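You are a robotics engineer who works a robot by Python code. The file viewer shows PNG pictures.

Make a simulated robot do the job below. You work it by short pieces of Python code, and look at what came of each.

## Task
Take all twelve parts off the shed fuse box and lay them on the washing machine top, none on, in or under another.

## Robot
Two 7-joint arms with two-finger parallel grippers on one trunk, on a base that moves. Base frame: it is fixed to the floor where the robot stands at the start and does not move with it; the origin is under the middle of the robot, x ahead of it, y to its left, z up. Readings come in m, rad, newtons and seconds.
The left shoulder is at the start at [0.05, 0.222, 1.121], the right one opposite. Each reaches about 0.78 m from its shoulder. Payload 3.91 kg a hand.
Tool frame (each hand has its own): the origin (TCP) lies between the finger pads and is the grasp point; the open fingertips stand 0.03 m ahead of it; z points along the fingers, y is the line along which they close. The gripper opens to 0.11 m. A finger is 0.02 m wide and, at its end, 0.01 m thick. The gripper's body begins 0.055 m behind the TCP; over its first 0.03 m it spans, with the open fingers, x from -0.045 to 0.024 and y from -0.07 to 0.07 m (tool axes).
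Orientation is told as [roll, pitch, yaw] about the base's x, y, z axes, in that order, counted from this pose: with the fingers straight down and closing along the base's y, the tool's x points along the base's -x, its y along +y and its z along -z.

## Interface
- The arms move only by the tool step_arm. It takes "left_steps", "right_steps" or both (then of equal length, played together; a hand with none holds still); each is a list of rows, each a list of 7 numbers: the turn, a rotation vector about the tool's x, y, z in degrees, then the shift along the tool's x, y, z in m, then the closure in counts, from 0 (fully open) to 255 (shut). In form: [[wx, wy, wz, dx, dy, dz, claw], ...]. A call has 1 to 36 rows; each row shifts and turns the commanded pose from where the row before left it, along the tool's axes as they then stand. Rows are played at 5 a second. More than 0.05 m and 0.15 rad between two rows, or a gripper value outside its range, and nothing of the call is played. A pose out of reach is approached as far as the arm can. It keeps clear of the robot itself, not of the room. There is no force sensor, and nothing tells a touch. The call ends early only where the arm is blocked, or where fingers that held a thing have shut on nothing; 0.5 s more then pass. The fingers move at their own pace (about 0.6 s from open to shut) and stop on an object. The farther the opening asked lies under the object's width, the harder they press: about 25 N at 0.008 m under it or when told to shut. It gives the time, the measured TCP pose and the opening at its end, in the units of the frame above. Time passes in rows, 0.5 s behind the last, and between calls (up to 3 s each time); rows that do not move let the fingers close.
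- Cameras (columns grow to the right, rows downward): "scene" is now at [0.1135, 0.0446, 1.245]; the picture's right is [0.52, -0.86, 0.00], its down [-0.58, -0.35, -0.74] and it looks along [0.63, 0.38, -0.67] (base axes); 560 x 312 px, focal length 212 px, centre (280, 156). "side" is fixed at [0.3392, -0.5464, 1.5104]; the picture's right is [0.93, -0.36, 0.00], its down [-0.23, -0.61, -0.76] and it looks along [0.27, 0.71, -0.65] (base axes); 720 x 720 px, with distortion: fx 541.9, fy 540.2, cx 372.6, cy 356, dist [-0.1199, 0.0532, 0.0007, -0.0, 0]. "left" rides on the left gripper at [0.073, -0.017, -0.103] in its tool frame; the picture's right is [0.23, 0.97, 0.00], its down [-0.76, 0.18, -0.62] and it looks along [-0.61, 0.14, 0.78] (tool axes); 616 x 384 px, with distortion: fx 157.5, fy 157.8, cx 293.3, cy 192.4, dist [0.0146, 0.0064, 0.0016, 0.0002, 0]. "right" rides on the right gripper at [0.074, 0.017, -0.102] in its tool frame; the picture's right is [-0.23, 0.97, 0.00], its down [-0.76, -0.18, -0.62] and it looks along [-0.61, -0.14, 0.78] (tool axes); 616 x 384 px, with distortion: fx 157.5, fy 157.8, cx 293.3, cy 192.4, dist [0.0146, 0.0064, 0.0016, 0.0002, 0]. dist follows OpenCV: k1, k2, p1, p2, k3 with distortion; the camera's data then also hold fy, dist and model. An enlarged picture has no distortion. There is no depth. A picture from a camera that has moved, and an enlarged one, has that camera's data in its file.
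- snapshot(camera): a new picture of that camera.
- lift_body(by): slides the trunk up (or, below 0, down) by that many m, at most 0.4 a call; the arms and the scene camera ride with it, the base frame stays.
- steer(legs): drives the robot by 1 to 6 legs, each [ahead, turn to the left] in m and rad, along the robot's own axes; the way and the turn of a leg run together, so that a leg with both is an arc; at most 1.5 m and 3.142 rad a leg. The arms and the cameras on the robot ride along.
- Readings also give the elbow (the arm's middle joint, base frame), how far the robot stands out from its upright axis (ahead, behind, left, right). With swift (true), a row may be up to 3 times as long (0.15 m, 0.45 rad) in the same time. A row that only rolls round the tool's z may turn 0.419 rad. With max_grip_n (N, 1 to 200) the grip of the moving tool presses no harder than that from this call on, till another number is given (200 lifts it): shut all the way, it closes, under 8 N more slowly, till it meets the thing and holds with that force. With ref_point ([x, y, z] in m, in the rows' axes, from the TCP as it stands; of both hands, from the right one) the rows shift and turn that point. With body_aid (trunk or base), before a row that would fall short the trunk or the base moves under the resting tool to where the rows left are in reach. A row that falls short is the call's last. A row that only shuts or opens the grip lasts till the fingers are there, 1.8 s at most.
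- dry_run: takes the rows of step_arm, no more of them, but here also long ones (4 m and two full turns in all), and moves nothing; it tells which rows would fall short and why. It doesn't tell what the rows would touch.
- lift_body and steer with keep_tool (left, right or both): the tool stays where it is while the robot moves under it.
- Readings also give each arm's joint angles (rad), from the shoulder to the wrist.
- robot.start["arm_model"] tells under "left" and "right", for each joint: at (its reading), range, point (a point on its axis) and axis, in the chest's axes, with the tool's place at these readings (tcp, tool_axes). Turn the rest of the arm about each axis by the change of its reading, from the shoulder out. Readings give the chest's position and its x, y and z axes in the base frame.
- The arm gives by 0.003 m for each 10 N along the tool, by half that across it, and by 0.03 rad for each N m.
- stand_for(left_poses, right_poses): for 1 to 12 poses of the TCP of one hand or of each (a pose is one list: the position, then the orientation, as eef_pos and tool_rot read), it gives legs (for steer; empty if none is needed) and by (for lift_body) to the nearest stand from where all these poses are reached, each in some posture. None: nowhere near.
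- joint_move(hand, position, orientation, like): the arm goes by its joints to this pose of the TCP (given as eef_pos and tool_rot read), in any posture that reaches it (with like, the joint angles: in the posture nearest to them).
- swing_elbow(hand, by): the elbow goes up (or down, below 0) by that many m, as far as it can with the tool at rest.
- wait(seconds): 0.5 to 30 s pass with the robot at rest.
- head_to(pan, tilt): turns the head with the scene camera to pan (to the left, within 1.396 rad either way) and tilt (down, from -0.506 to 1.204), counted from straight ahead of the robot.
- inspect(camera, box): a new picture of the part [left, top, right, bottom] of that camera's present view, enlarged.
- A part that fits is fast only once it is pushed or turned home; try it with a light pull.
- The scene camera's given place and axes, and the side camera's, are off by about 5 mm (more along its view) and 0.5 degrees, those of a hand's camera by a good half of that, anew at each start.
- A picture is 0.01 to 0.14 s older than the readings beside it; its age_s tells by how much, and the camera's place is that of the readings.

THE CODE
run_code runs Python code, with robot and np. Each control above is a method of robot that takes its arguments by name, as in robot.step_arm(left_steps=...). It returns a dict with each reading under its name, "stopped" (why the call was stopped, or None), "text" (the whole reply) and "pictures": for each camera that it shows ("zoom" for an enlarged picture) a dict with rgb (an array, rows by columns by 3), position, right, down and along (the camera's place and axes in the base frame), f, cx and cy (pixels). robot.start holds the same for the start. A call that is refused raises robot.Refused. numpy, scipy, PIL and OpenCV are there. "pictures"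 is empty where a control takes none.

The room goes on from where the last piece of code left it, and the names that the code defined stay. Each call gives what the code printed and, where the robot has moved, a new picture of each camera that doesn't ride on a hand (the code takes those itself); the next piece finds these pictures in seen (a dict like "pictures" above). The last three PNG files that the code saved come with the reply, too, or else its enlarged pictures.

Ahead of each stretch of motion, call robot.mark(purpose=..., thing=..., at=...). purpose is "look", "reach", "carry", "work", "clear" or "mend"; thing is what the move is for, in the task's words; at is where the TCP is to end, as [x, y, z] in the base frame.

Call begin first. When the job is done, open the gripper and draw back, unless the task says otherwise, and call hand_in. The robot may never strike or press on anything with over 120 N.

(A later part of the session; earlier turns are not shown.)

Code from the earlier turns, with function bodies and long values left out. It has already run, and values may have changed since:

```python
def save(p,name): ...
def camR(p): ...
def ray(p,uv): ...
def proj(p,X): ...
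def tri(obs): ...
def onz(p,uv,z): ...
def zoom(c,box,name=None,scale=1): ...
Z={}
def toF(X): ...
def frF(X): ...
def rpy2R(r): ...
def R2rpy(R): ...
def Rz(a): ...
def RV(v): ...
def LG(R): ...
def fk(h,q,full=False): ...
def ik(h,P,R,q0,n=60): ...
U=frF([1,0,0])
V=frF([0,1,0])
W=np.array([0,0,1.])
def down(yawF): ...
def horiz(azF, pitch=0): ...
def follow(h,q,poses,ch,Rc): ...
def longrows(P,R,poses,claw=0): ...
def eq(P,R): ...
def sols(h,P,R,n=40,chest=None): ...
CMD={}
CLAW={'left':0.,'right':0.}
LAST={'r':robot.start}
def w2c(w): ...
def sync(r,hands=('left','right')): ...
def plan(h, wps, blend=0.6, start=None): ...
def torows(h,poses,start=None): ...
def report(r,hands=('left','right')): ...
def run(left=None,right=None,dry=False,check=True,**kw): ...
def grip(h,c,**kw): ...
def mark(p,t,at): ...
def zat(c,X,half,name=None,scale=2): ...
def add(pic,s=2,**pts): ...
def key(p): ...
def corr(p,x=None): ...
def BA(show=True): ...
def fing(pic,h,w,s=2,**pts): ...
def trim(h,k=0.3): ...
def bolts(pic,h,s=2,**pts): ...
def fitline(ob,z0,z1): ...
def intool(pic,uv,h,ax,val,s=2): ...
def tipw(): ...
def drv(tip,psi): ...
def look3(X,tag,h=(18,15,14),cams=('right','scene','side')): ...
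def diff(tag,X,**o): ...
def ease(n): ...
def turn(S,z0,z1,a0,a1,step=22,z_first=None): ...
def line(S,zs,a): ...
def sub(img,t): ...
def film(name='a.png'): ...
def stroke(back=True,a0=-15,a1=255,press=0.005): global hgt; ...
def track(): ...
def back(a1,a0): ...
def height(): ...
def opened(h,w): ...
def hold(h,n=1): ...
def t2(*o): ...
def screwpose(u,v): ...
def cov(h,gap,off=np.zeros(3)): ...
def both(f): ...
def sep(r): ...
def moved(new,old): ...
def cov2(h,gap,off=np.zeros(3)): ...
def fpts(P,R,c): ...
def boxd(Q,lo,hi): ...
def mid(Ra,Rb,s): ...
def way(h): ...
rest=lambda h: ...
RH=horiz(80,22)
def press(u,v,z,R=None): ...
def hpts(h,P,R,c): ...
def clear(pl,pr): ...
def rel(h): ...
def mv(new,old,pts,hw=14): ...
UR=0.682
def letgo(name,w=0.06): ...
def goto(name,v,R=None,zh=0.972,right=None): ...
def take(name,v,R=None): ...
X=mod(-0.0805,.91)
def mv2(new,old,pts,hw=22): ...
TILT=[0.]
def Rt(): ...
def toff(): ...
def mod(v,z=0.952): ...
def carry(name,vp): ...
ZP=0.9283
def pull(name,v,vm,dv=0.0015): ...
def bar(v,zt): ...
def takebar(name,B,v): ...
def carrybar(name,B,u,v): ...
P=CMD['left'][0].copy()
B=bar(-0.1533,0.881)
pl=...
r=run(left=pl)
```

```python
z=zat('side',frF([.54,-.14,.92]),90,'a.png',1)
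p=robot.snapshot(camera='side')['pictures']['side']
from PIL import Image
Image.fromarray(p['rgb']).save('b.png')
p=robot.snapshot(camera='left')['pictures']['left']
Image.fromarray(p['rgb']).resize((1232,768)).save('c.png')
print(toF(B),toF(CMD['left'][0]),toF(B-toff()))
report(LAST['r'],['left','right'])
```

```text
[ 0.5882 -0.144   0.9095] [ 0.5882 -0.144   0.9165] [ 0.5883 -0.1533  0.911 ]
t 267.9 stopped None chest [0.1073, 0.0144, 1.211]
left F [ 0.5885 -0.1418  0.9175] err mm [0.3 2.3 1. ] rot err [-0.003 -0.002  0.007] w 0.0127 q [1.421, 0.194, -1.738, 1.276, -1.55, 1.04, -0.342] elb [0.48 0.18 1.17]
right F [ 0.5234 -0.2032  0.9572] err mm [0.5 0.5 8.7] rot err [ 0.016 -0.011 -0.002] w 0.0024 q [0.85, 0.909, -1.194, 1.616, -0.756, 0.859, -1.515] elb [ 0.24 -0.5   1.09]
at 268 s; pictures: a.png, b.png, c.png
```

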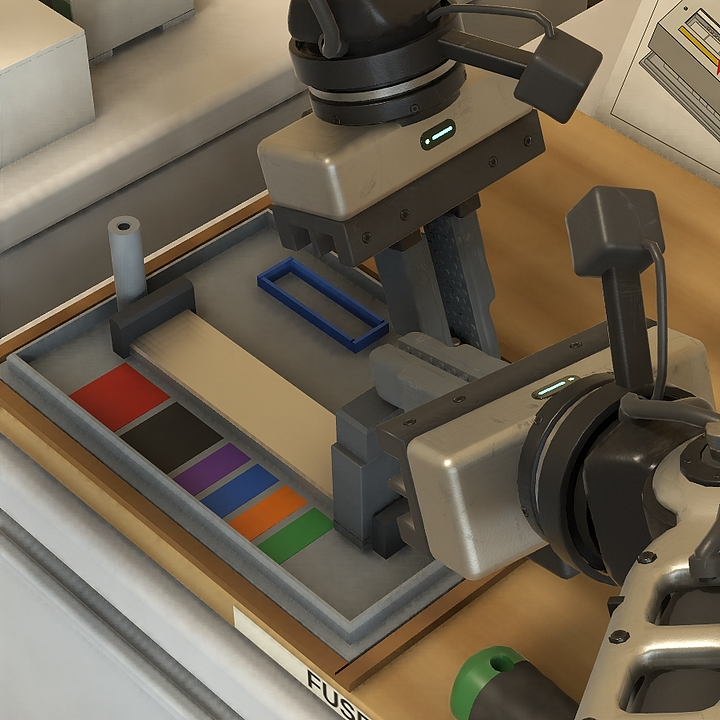

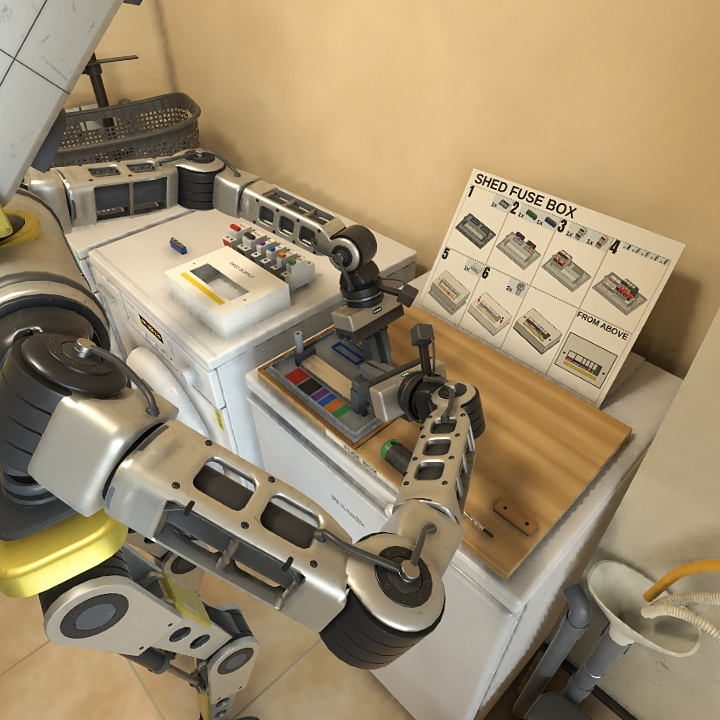

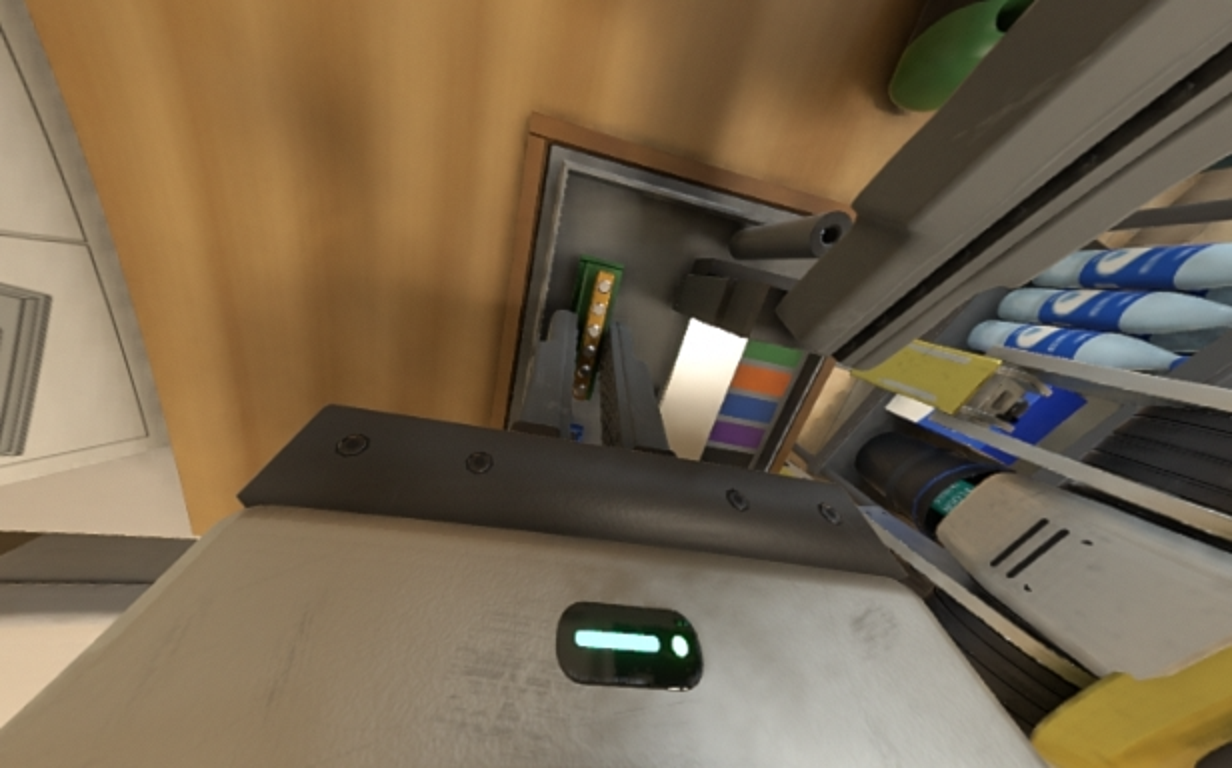

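```python
zp=zoom('side',[420,160,690,410],'a.png',2)
zl=zat('left',frF([.5215,-.195,.915]),75,'b.png',2)
zr=zat('right',frF([.5215,-.195,.925]),75,'c.png',2)
print(proj(corr(zl),frF([.5215,-.208,.923]))*2,proj(corr(zr),frF([.5215,-.208,.923]))*2)
```

```text
[808.025  203.6143] [666.3765 496.2539]
at 268 s; pictures: a.png, b.png, c.png
```

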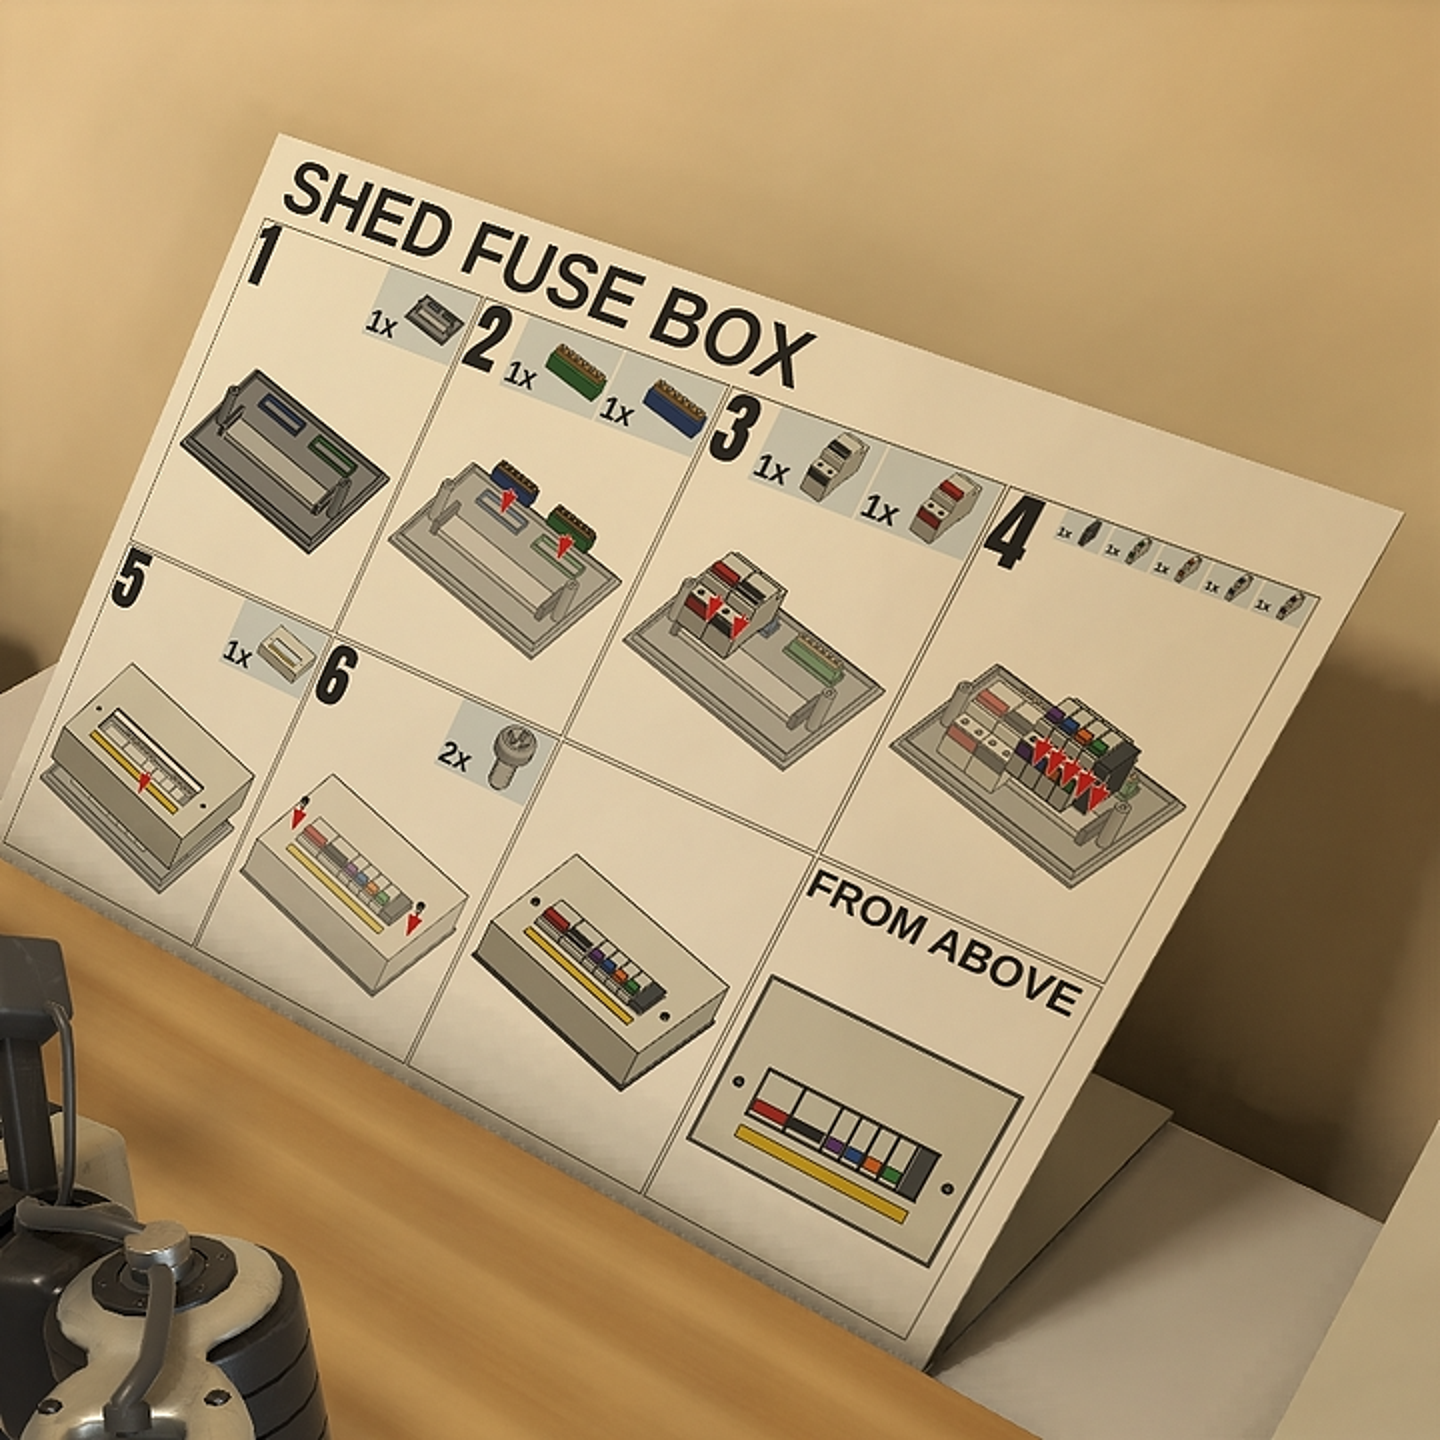

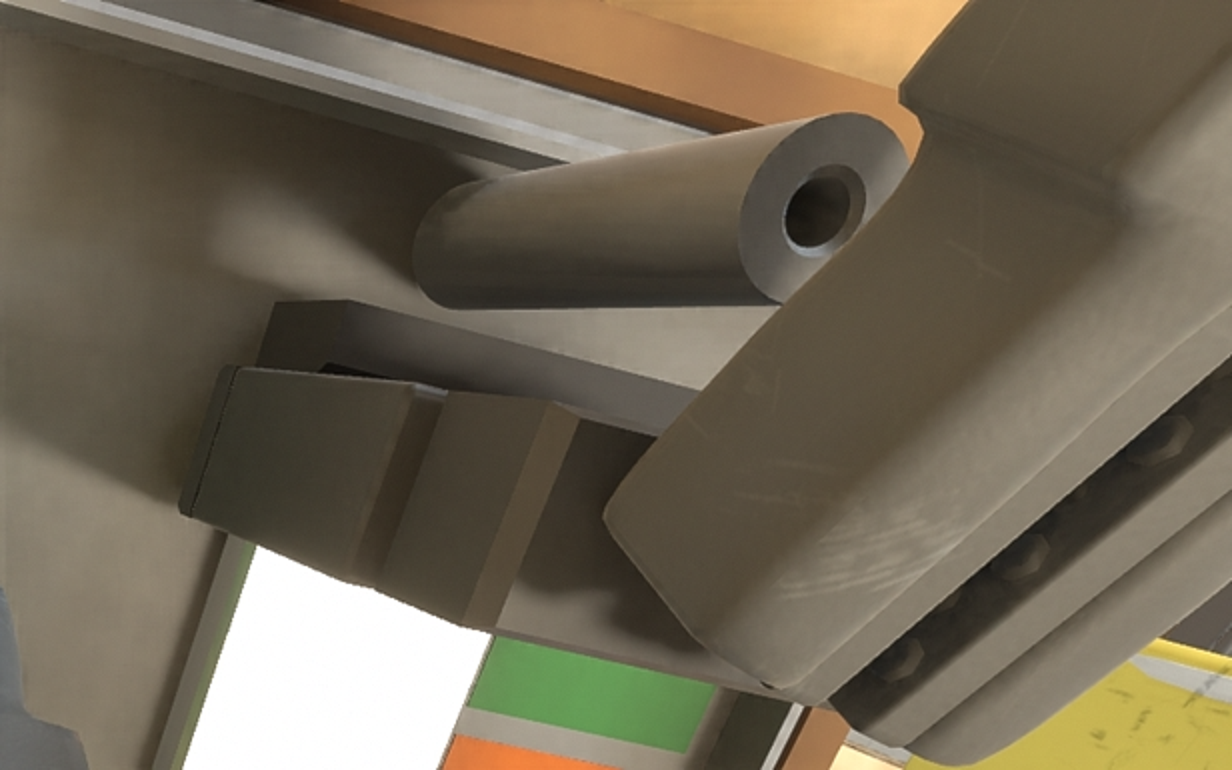

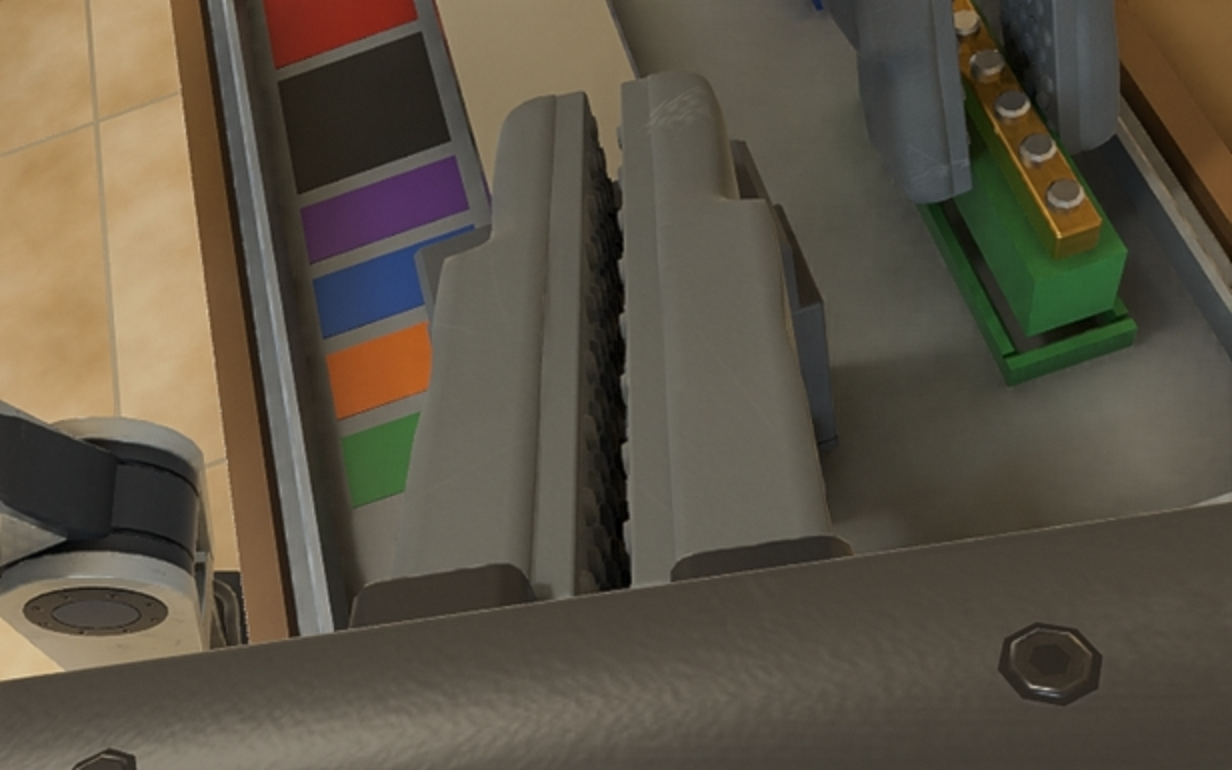

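```python
T=frF([0.485,0.545,0])+toff();T[2]=B[2]-0.0205
pl=plan('left',[dict(P=B+W*0.07+V*0.02,v=0.14),dict(P=T+W*0.09-V*0.06,R=Rt(),v=0.235),dict(P=T+W*0.04,v=0.2),dict(P=T+W*0.008,v=0.1),dict(P=T,v=0.025)],blend=0.5)
pr=plan('right',[dict(**press(.527,-.180,0.943),v=0.03),dict(**press(.5215,-.205,0.941),v=0.05),dict(**press(.521,-.207,0.928),v=0.03)],blend=0.4)
clear(pl[:12],pr[:12]);print(len(pl),len(pr))
run(left=pl,right=pr,dry=True)
```

```text
0 [0.    0.24  0.    0.325 0.04 ]
1 [0.    0.239 0.    0.325 0.047]
2 [0.    0.237 0.    0.326 0.05 ]
3 [0.    0.222 0.    0.33  0.066]
4 [0.004 0.192 0.    0.338 0.105]
5 [0.004 0.157 0.    0.346 0.157]
6 [0.011 0.129 0.    0.35  0.205]
7 [0.052 0.091 0.    0.351 0.25 ]
8 [0.096 0.054 0.    0.352 0.289]
9 [0.141 0.04  0.    0.352 0.329]
10 [0.186 0.04  0.    0.352 0.369]
11 [0.231 0.04  0.    0.352 0.41 ]
24 10
24 rows: every row is in reach
at 268 s; pictures: scene, side
```

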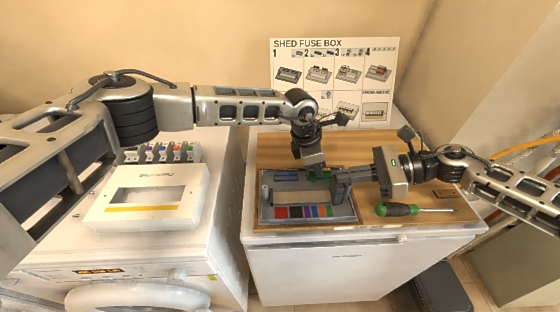

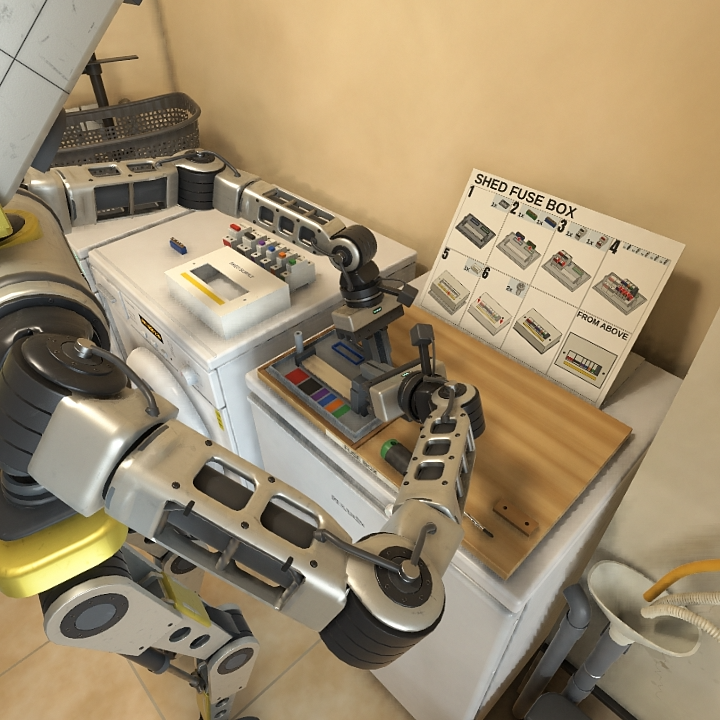

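```python
T=frF([0.495,0.548,0])+toff();T[2]=B[2]-0.0205
pl=plan('left',[dict(P=B+W*0.07+V*0.02,v=0.14),dict(P=T+W*0.09-V*0.06,R=Rt(),v=0.235),dict(P=T+W*0.04,v=0.2),dict(P=T+W*0.008,v=0.1),dict(P=T,v=0.025)],blend=0.5)
mark('carry','green terminal bar',T)
run(left=pl,right=pr)
z=zat('side',frF([.50,.54,.87]),45,'a.png',1)
z=zat('left',frF([.495,.548,.86]),90,'b.png',1)
Z['rp']=zat('right',frF([.5215,-.205,.925]),75,'c.png',2)
```

```text
t 273.0 stopped None chest [0.1074, 0.0147, 1.2123]
left F [0.4922 0.5576 0.8894] err mm [-2.7  0.3  0.4] rot err [-0.001 -0.     0.006] w 0.0126 q [1.321, 1.47, -1.927, 0.869, -0.887, 1.279, -2.204] elb [0.28 0.47 1.19]
right F [ 0.5175 -0.2299  0.9498] err mm [0.7 0.8 1.3] rot err [-0.001 -0.    -0.002] w 0.0024 q [0.827, 0.96, -1.173, 1.597, -0.735, 0.913, -1.555] elb [ 0.23 -0.51  1.09]
at 273 s; pictures: scene, side, a.png, b.png, c.png
```

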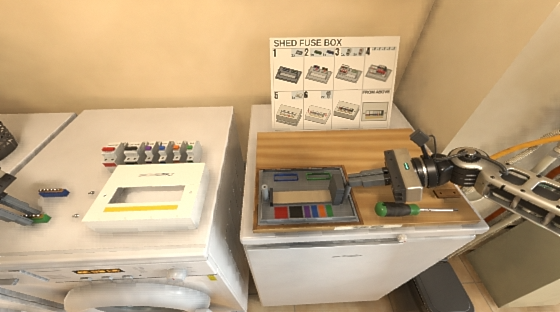

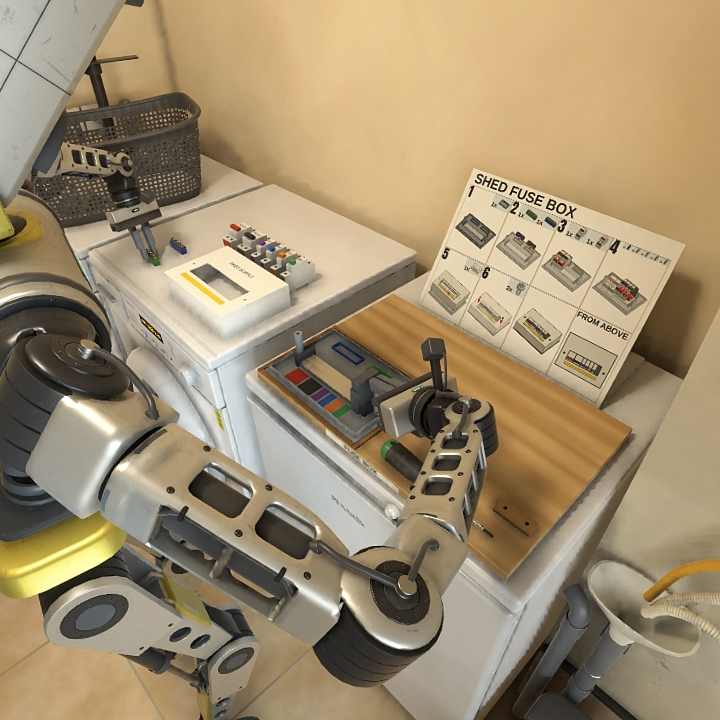

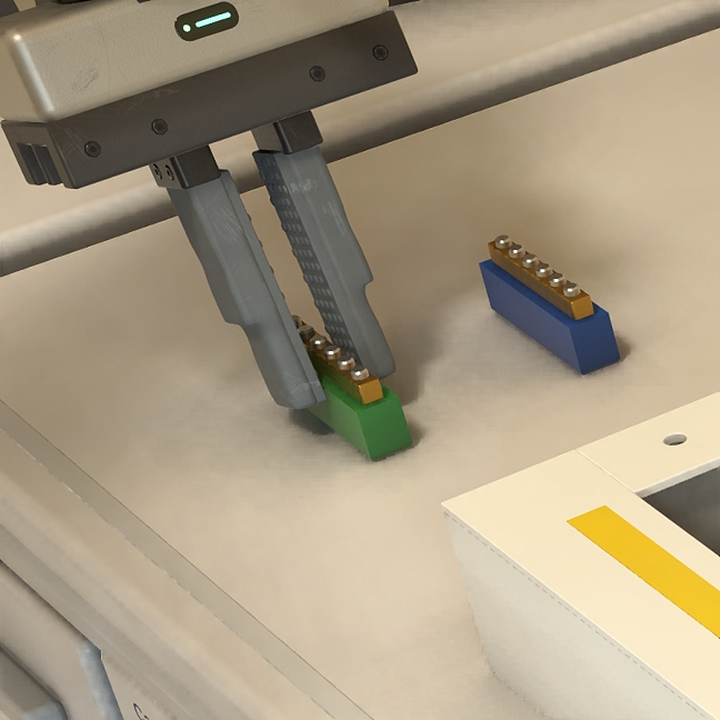

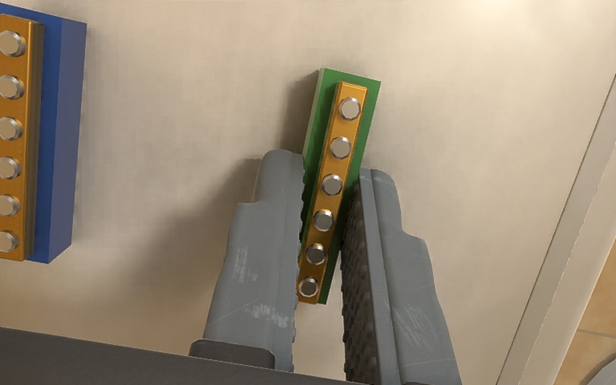

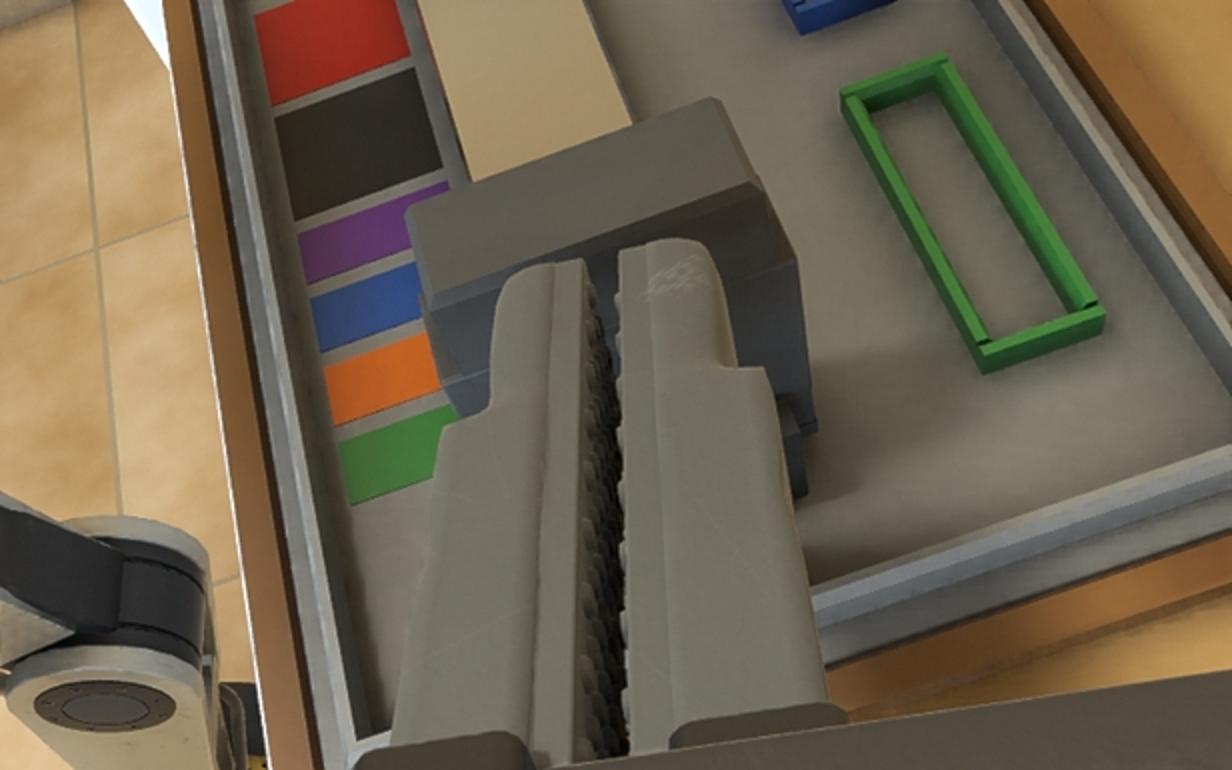

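```python
letgo('green terminal bar',0.028); trim('left',0.6)
Z['sp']=zat('scene',frF([.5215,-.205,.915]),40,'b.png',2)
Z['dp']=zat('side',frF([.5215,-.195,.915]),45,'c.png',1)
for k in ['sp','dp','rp']:
    print(k,proj(corr(Z[k]),[frF([.5205,-.208,.923]),frF([.5215,-.180,.937])]))
```

```text
t 273.6 stopped None chest [0.1074, 0.0147, 1.2123]
left F [0.4923 0.5577 0.8893] err mm [-2.6  0.4  0.3] rot err [-0.001 -0.     0.006] w 0.0278 q [1.321, 1.47, -1.927, 0.869, -0.887, 1.279, -2.206] elb [0.28 0.47 1.19]
settled px [-90.9  29.7] 0.56 (3.7 px a mm)
sp [[302.3584 139.1908]
 [227.7224 113.9043]]
dp [[398.6227 353.0329]
 [302.7317 227.1608]]
rp [[318.6868 214.4974]
 [283.2217  97.3863]]
at 274 s; pictures: scene, side, a.png, b.png, c.png
```

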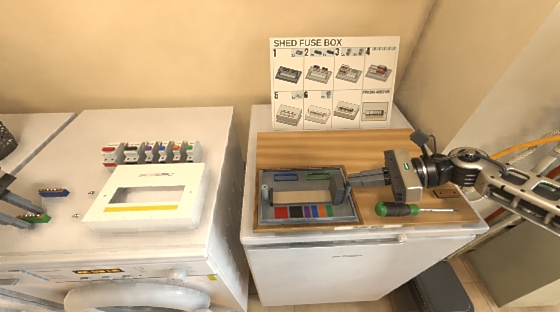

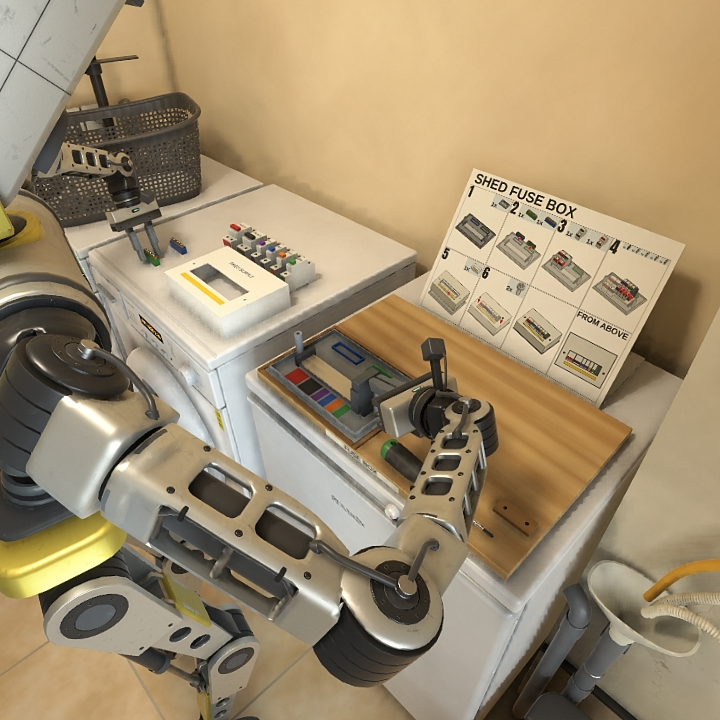

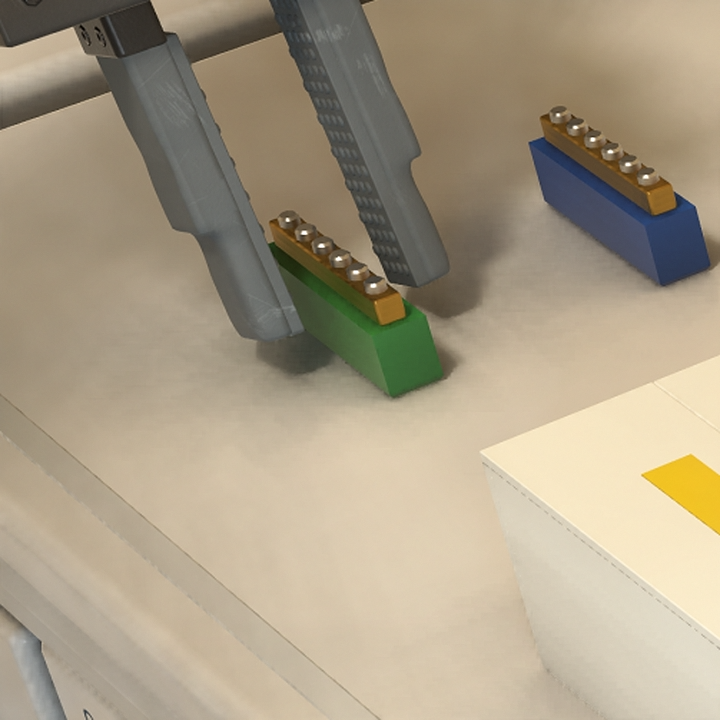

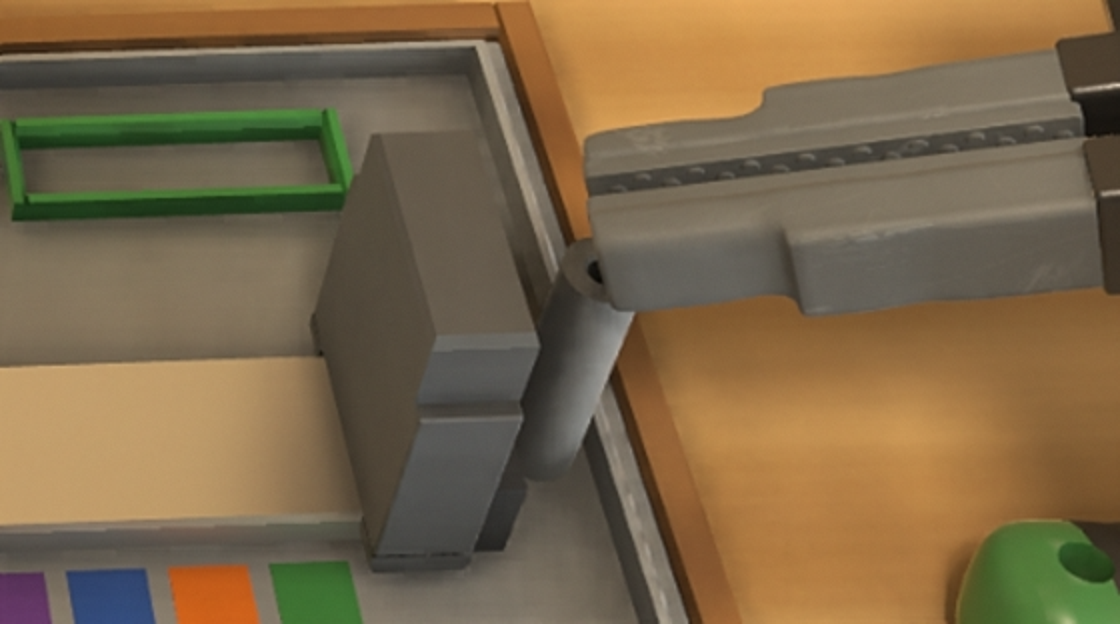

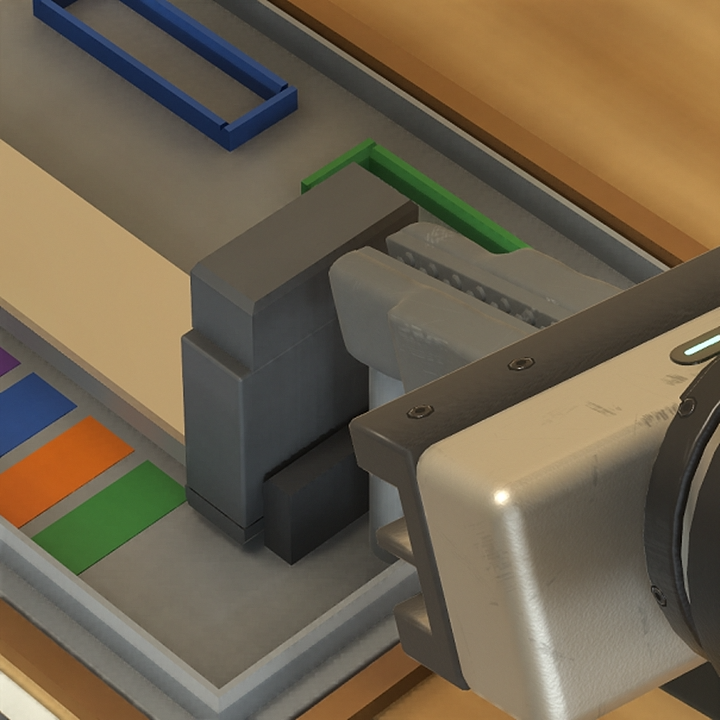

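```python
_mod=mod
def modb(v,z=0.952): return _mod(v,z)-U*0.0018
vb=-0.1795
P=CMD['left'][0].copy()
pl=plan('left',[dict(P=P+W*0.04,v=0.12),dict(P=P+W*0.09-V*0.06,v=0.22),dict(P=modb(vb+0.03,1.005),R=Rt(),v=0.235,c=w2c(0.06)),dict(P=modb(vb,0.99),v=0.15),dict(P=modb(vb,0.974),v=0.08)],blend=0.5)
pr=plan('right',[dict(T=3.0),dict(**press(.5207,-.2052,0.926),v=0.02),dict(**press(.5207,-.2052,0.917),v=0.012)],blend=0.3)
print(len(pl),len(pr));clear(pl[-3:]+[(modb(vb),Rt(),w2c(0.055))],pr[-1:])
mark('reach','blank module',modb(vb))
run(left=pl,right=pr)
Z['l']=zat('left',frF([.5215,-.19,.93]),90,'a.png',2)
Z['sp']=zat('scene',frF([.5215,-.195,.925]),40,'b.png',2)
Z['dp2']=zat('side',frF([.5215,-.195,.915]),45,'c.png',1)
```

```text
22 21
0 [0.009 0.281 0.    0.349 0.032]
1 [0.    0.283 0.    0.349 0.024]
2 [0.    0.281 0.    0.349 0.022]
3 [0.    0.274 0.    0.349 0.018]
t 278.5 stopped None chest [0.1079, 0.0141, 1.2118]
left F [ 0.5194 -0.1701  0.9735] err mm [-2.1  0.2  1. ] rot err [-0.001  0.001  0.006] w 0.059 q [1.531, 0.182, -1.712, 1.543, -1.59, 1.107, -0.047] elb [0.49 0.17 1.2 ]
right F [ 0.5172 -0.2282  0.9446] err mm [0.6 0.7 7.1] rot err [ 0.011 -0.008 -0.004] w 0.0024 q [0.815, 0.948, -1.175, 1.58, -0.717, 0.911, -1.587] elb [ 0.23 -0.5   1.09]
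at 278 s; pictures: scene, side, a.png, b.png, c.png
```

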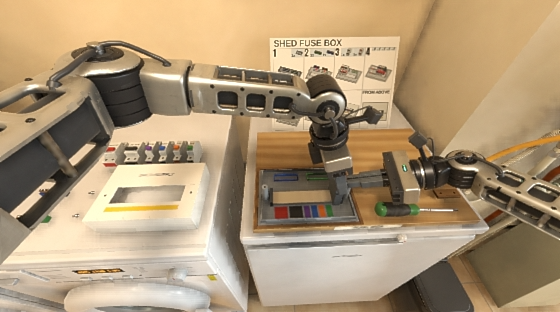

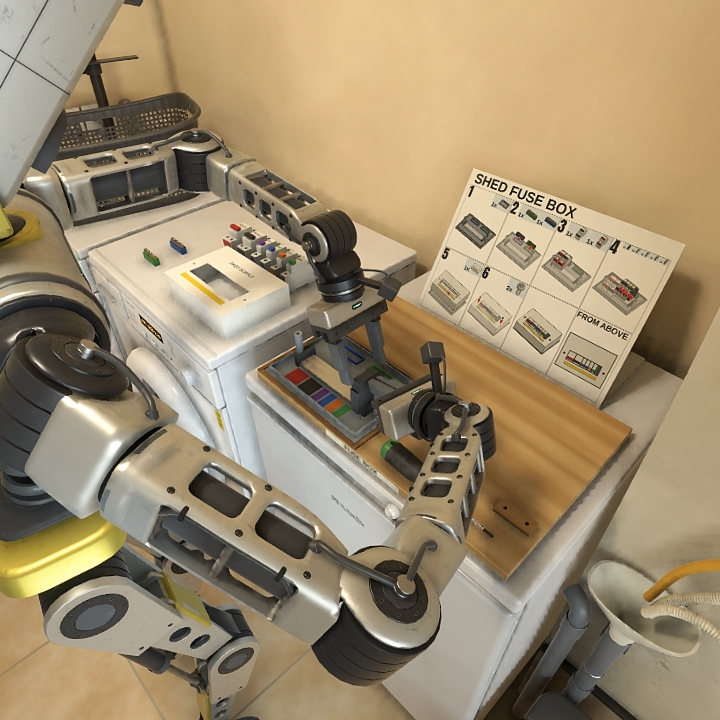

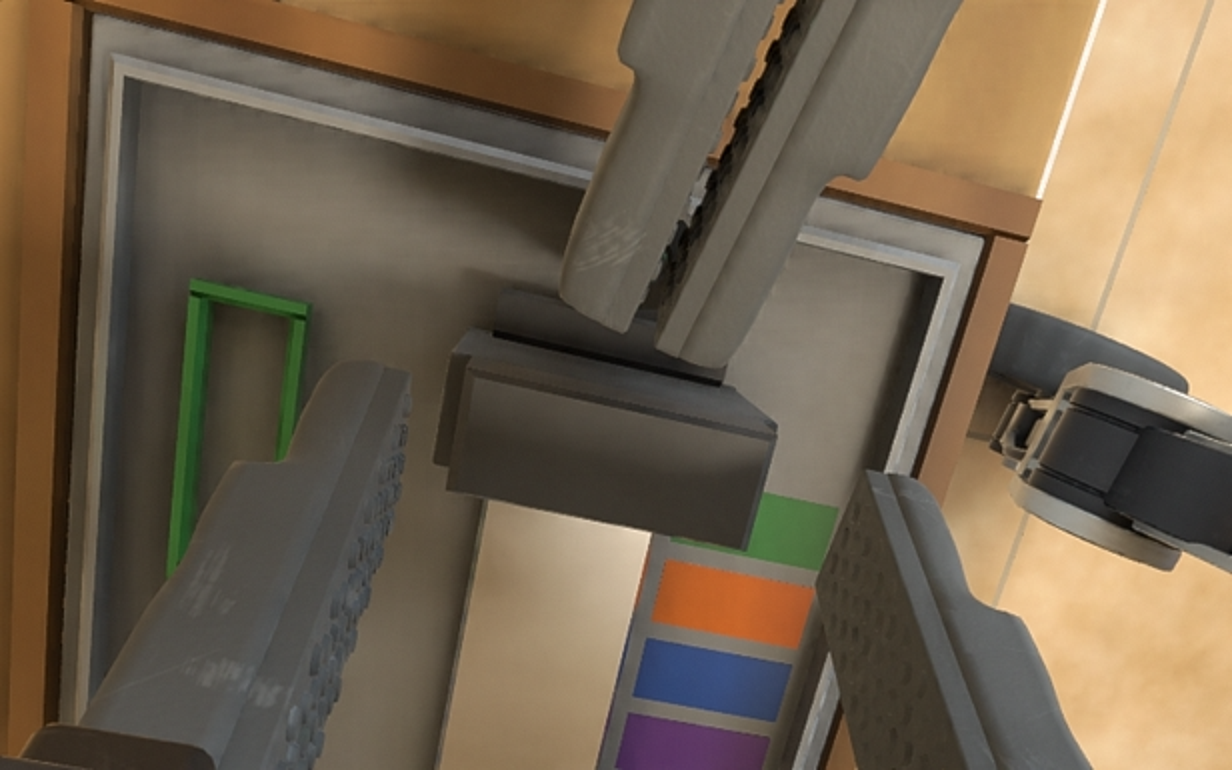

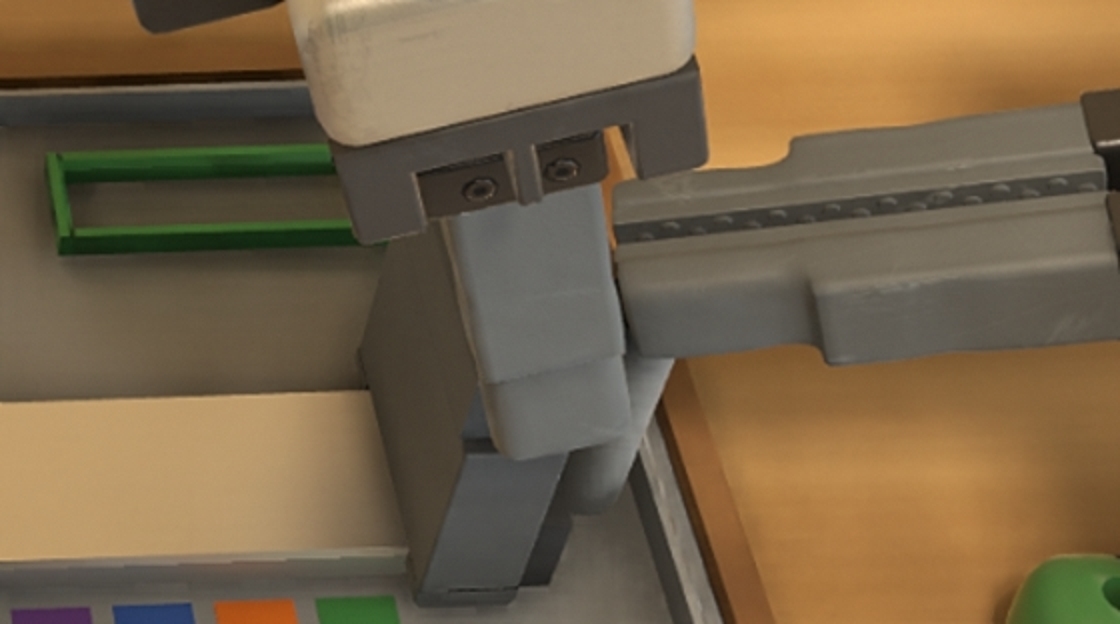

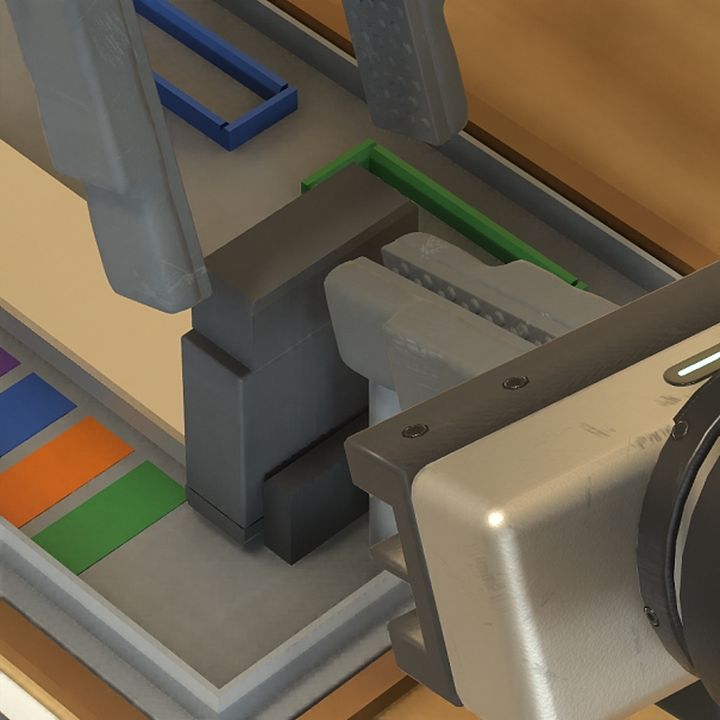

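```python
def onz(p,px,z):
    p=corr(p);d=np.array(p['along'])+np.array(p['right'])*(px[0]-p['cx'])/p['f']+np.array(p['down'])*(px[1]-p['cy'])/p.get('fy',p['f'])
    o=np.array(p['position']);return toF(o+d*(z-o[2])/d[2])
c=np.array([onz(Z['l'],np.array(q)/2,0.937) for q in [(470,375),(772,440),(745,549),(448,490)]]);print(c,c.mean(0))
c=np.array([onz(Z['dp2'],np.array(q),0.937) for q in [(193,266),(253,303),(412,199),(354,163)]]);print(c,c.mean(0))
print(toF(modb(vb)),UR,ZP)
```

```text
[[ 0.5415 -0.1867  0.937 ]
 [ 0.499  -0.187   0.937 ]
 [ 0.4985 -0.171   0.937 ]
 [ 0.5418 -0.1706  0.937 ]] [ 0.5202 -0.1788  0.937 ]
[[ 0.4986 -0.1734  0.937 ]
 [ 0.4999 -0.1891  0.937 ]
 [ 0.5426 -0.189   0.937 ]
 [ 0.5418 -0.1733  0.937 ]] [ 0.5207 -0.1812  0.937 ]
[ 0.5214 -0.1702  0.9505] 0.682 0.9283
at 278 s; pictures: none, as the robot has not moved
```

```python
trim('left',0.6)
p=plan('left',[dict(P=modb(vb),R=Rt(),v=0.05,c=w2c(0.055))],blend=0.4)
r=run(left=p+[p[-1],(*p[-1][:2],255.)]);assert 0.042<r['left_width']<0.047
X=frF([.50,-.17,.9]);Z['p0']=zat('side',X,45,'a.png',1)
mark('work','blank module',modb(vb,0.96))
run(left=plan('left',[dict(P=CMD['left'][0]+W*0.0075+V*0.002,v=0.02)],blend=0.2))
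Z['p1']=zat('side',X,45,'b.png',1)
o=mv2('p1','p0',dict(mod=frF([.481,-.188,.872]),base=frF([.469,-.135,.8683])),hw=16)
report(LAST['r'],['right'])
z=zat('scene',frF([.5215,-.12,.9]),70,'c.png',2)
```

```text
t 280.7 stopped None chest [0.1081, 0.0141, 1.2117]
left F [ 0.5218 -0.1688  0.9498] err mm [ 0.4  1.4 -0.7] rot err [-0.003 -0.005 -0.003] w 0.0508 q [1.491, 0.175, -1.737, 1.522, -1.625, 1.07, -0.063] elb [0.49 0.17 1.18]
Traceback (most recent call last):
  File "code92", line 3, in <module>
    r=run(left=p+[p[-1],(*p[-1][:2],255.)]);assert 0.042<r['left_width']<0.047
                                                   ^^^^^^^^^^^^^^^^^^^^^^^^^^^
AssertionError
at 281 s; pictures: scene, side
```

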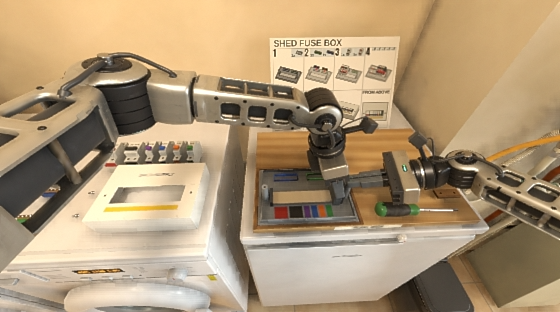

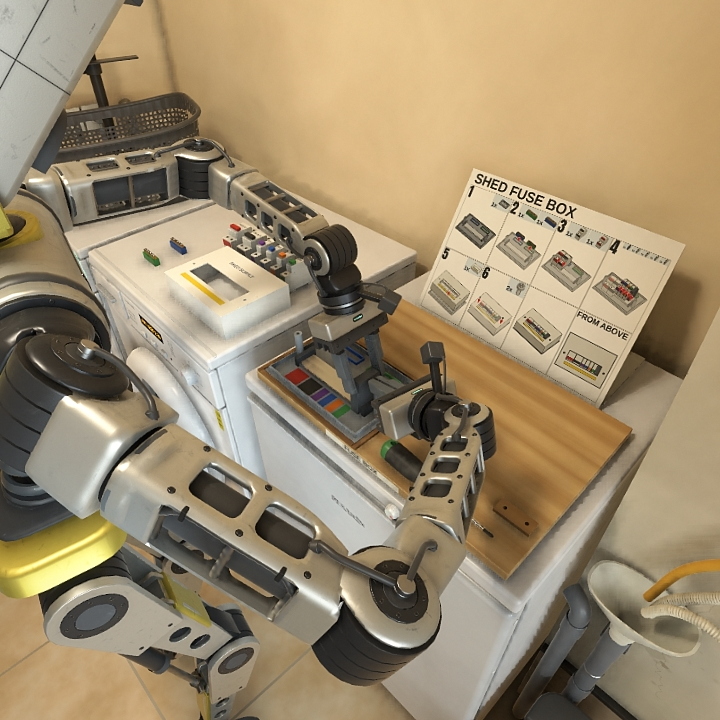

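```python
X=frF([.51,-.18,.91]);Z['p0']=zat('side',X,45,'a.png',1)
Z['l']=zat('left',frF([.5215,-.18,.93]),90,'b.png',2)
Z['r']=zat('right',frF([.5215,-.18,.93]),70,'c.png',2)
```

```text
at 281 s; pictures: a.png, b.png, c.png
```

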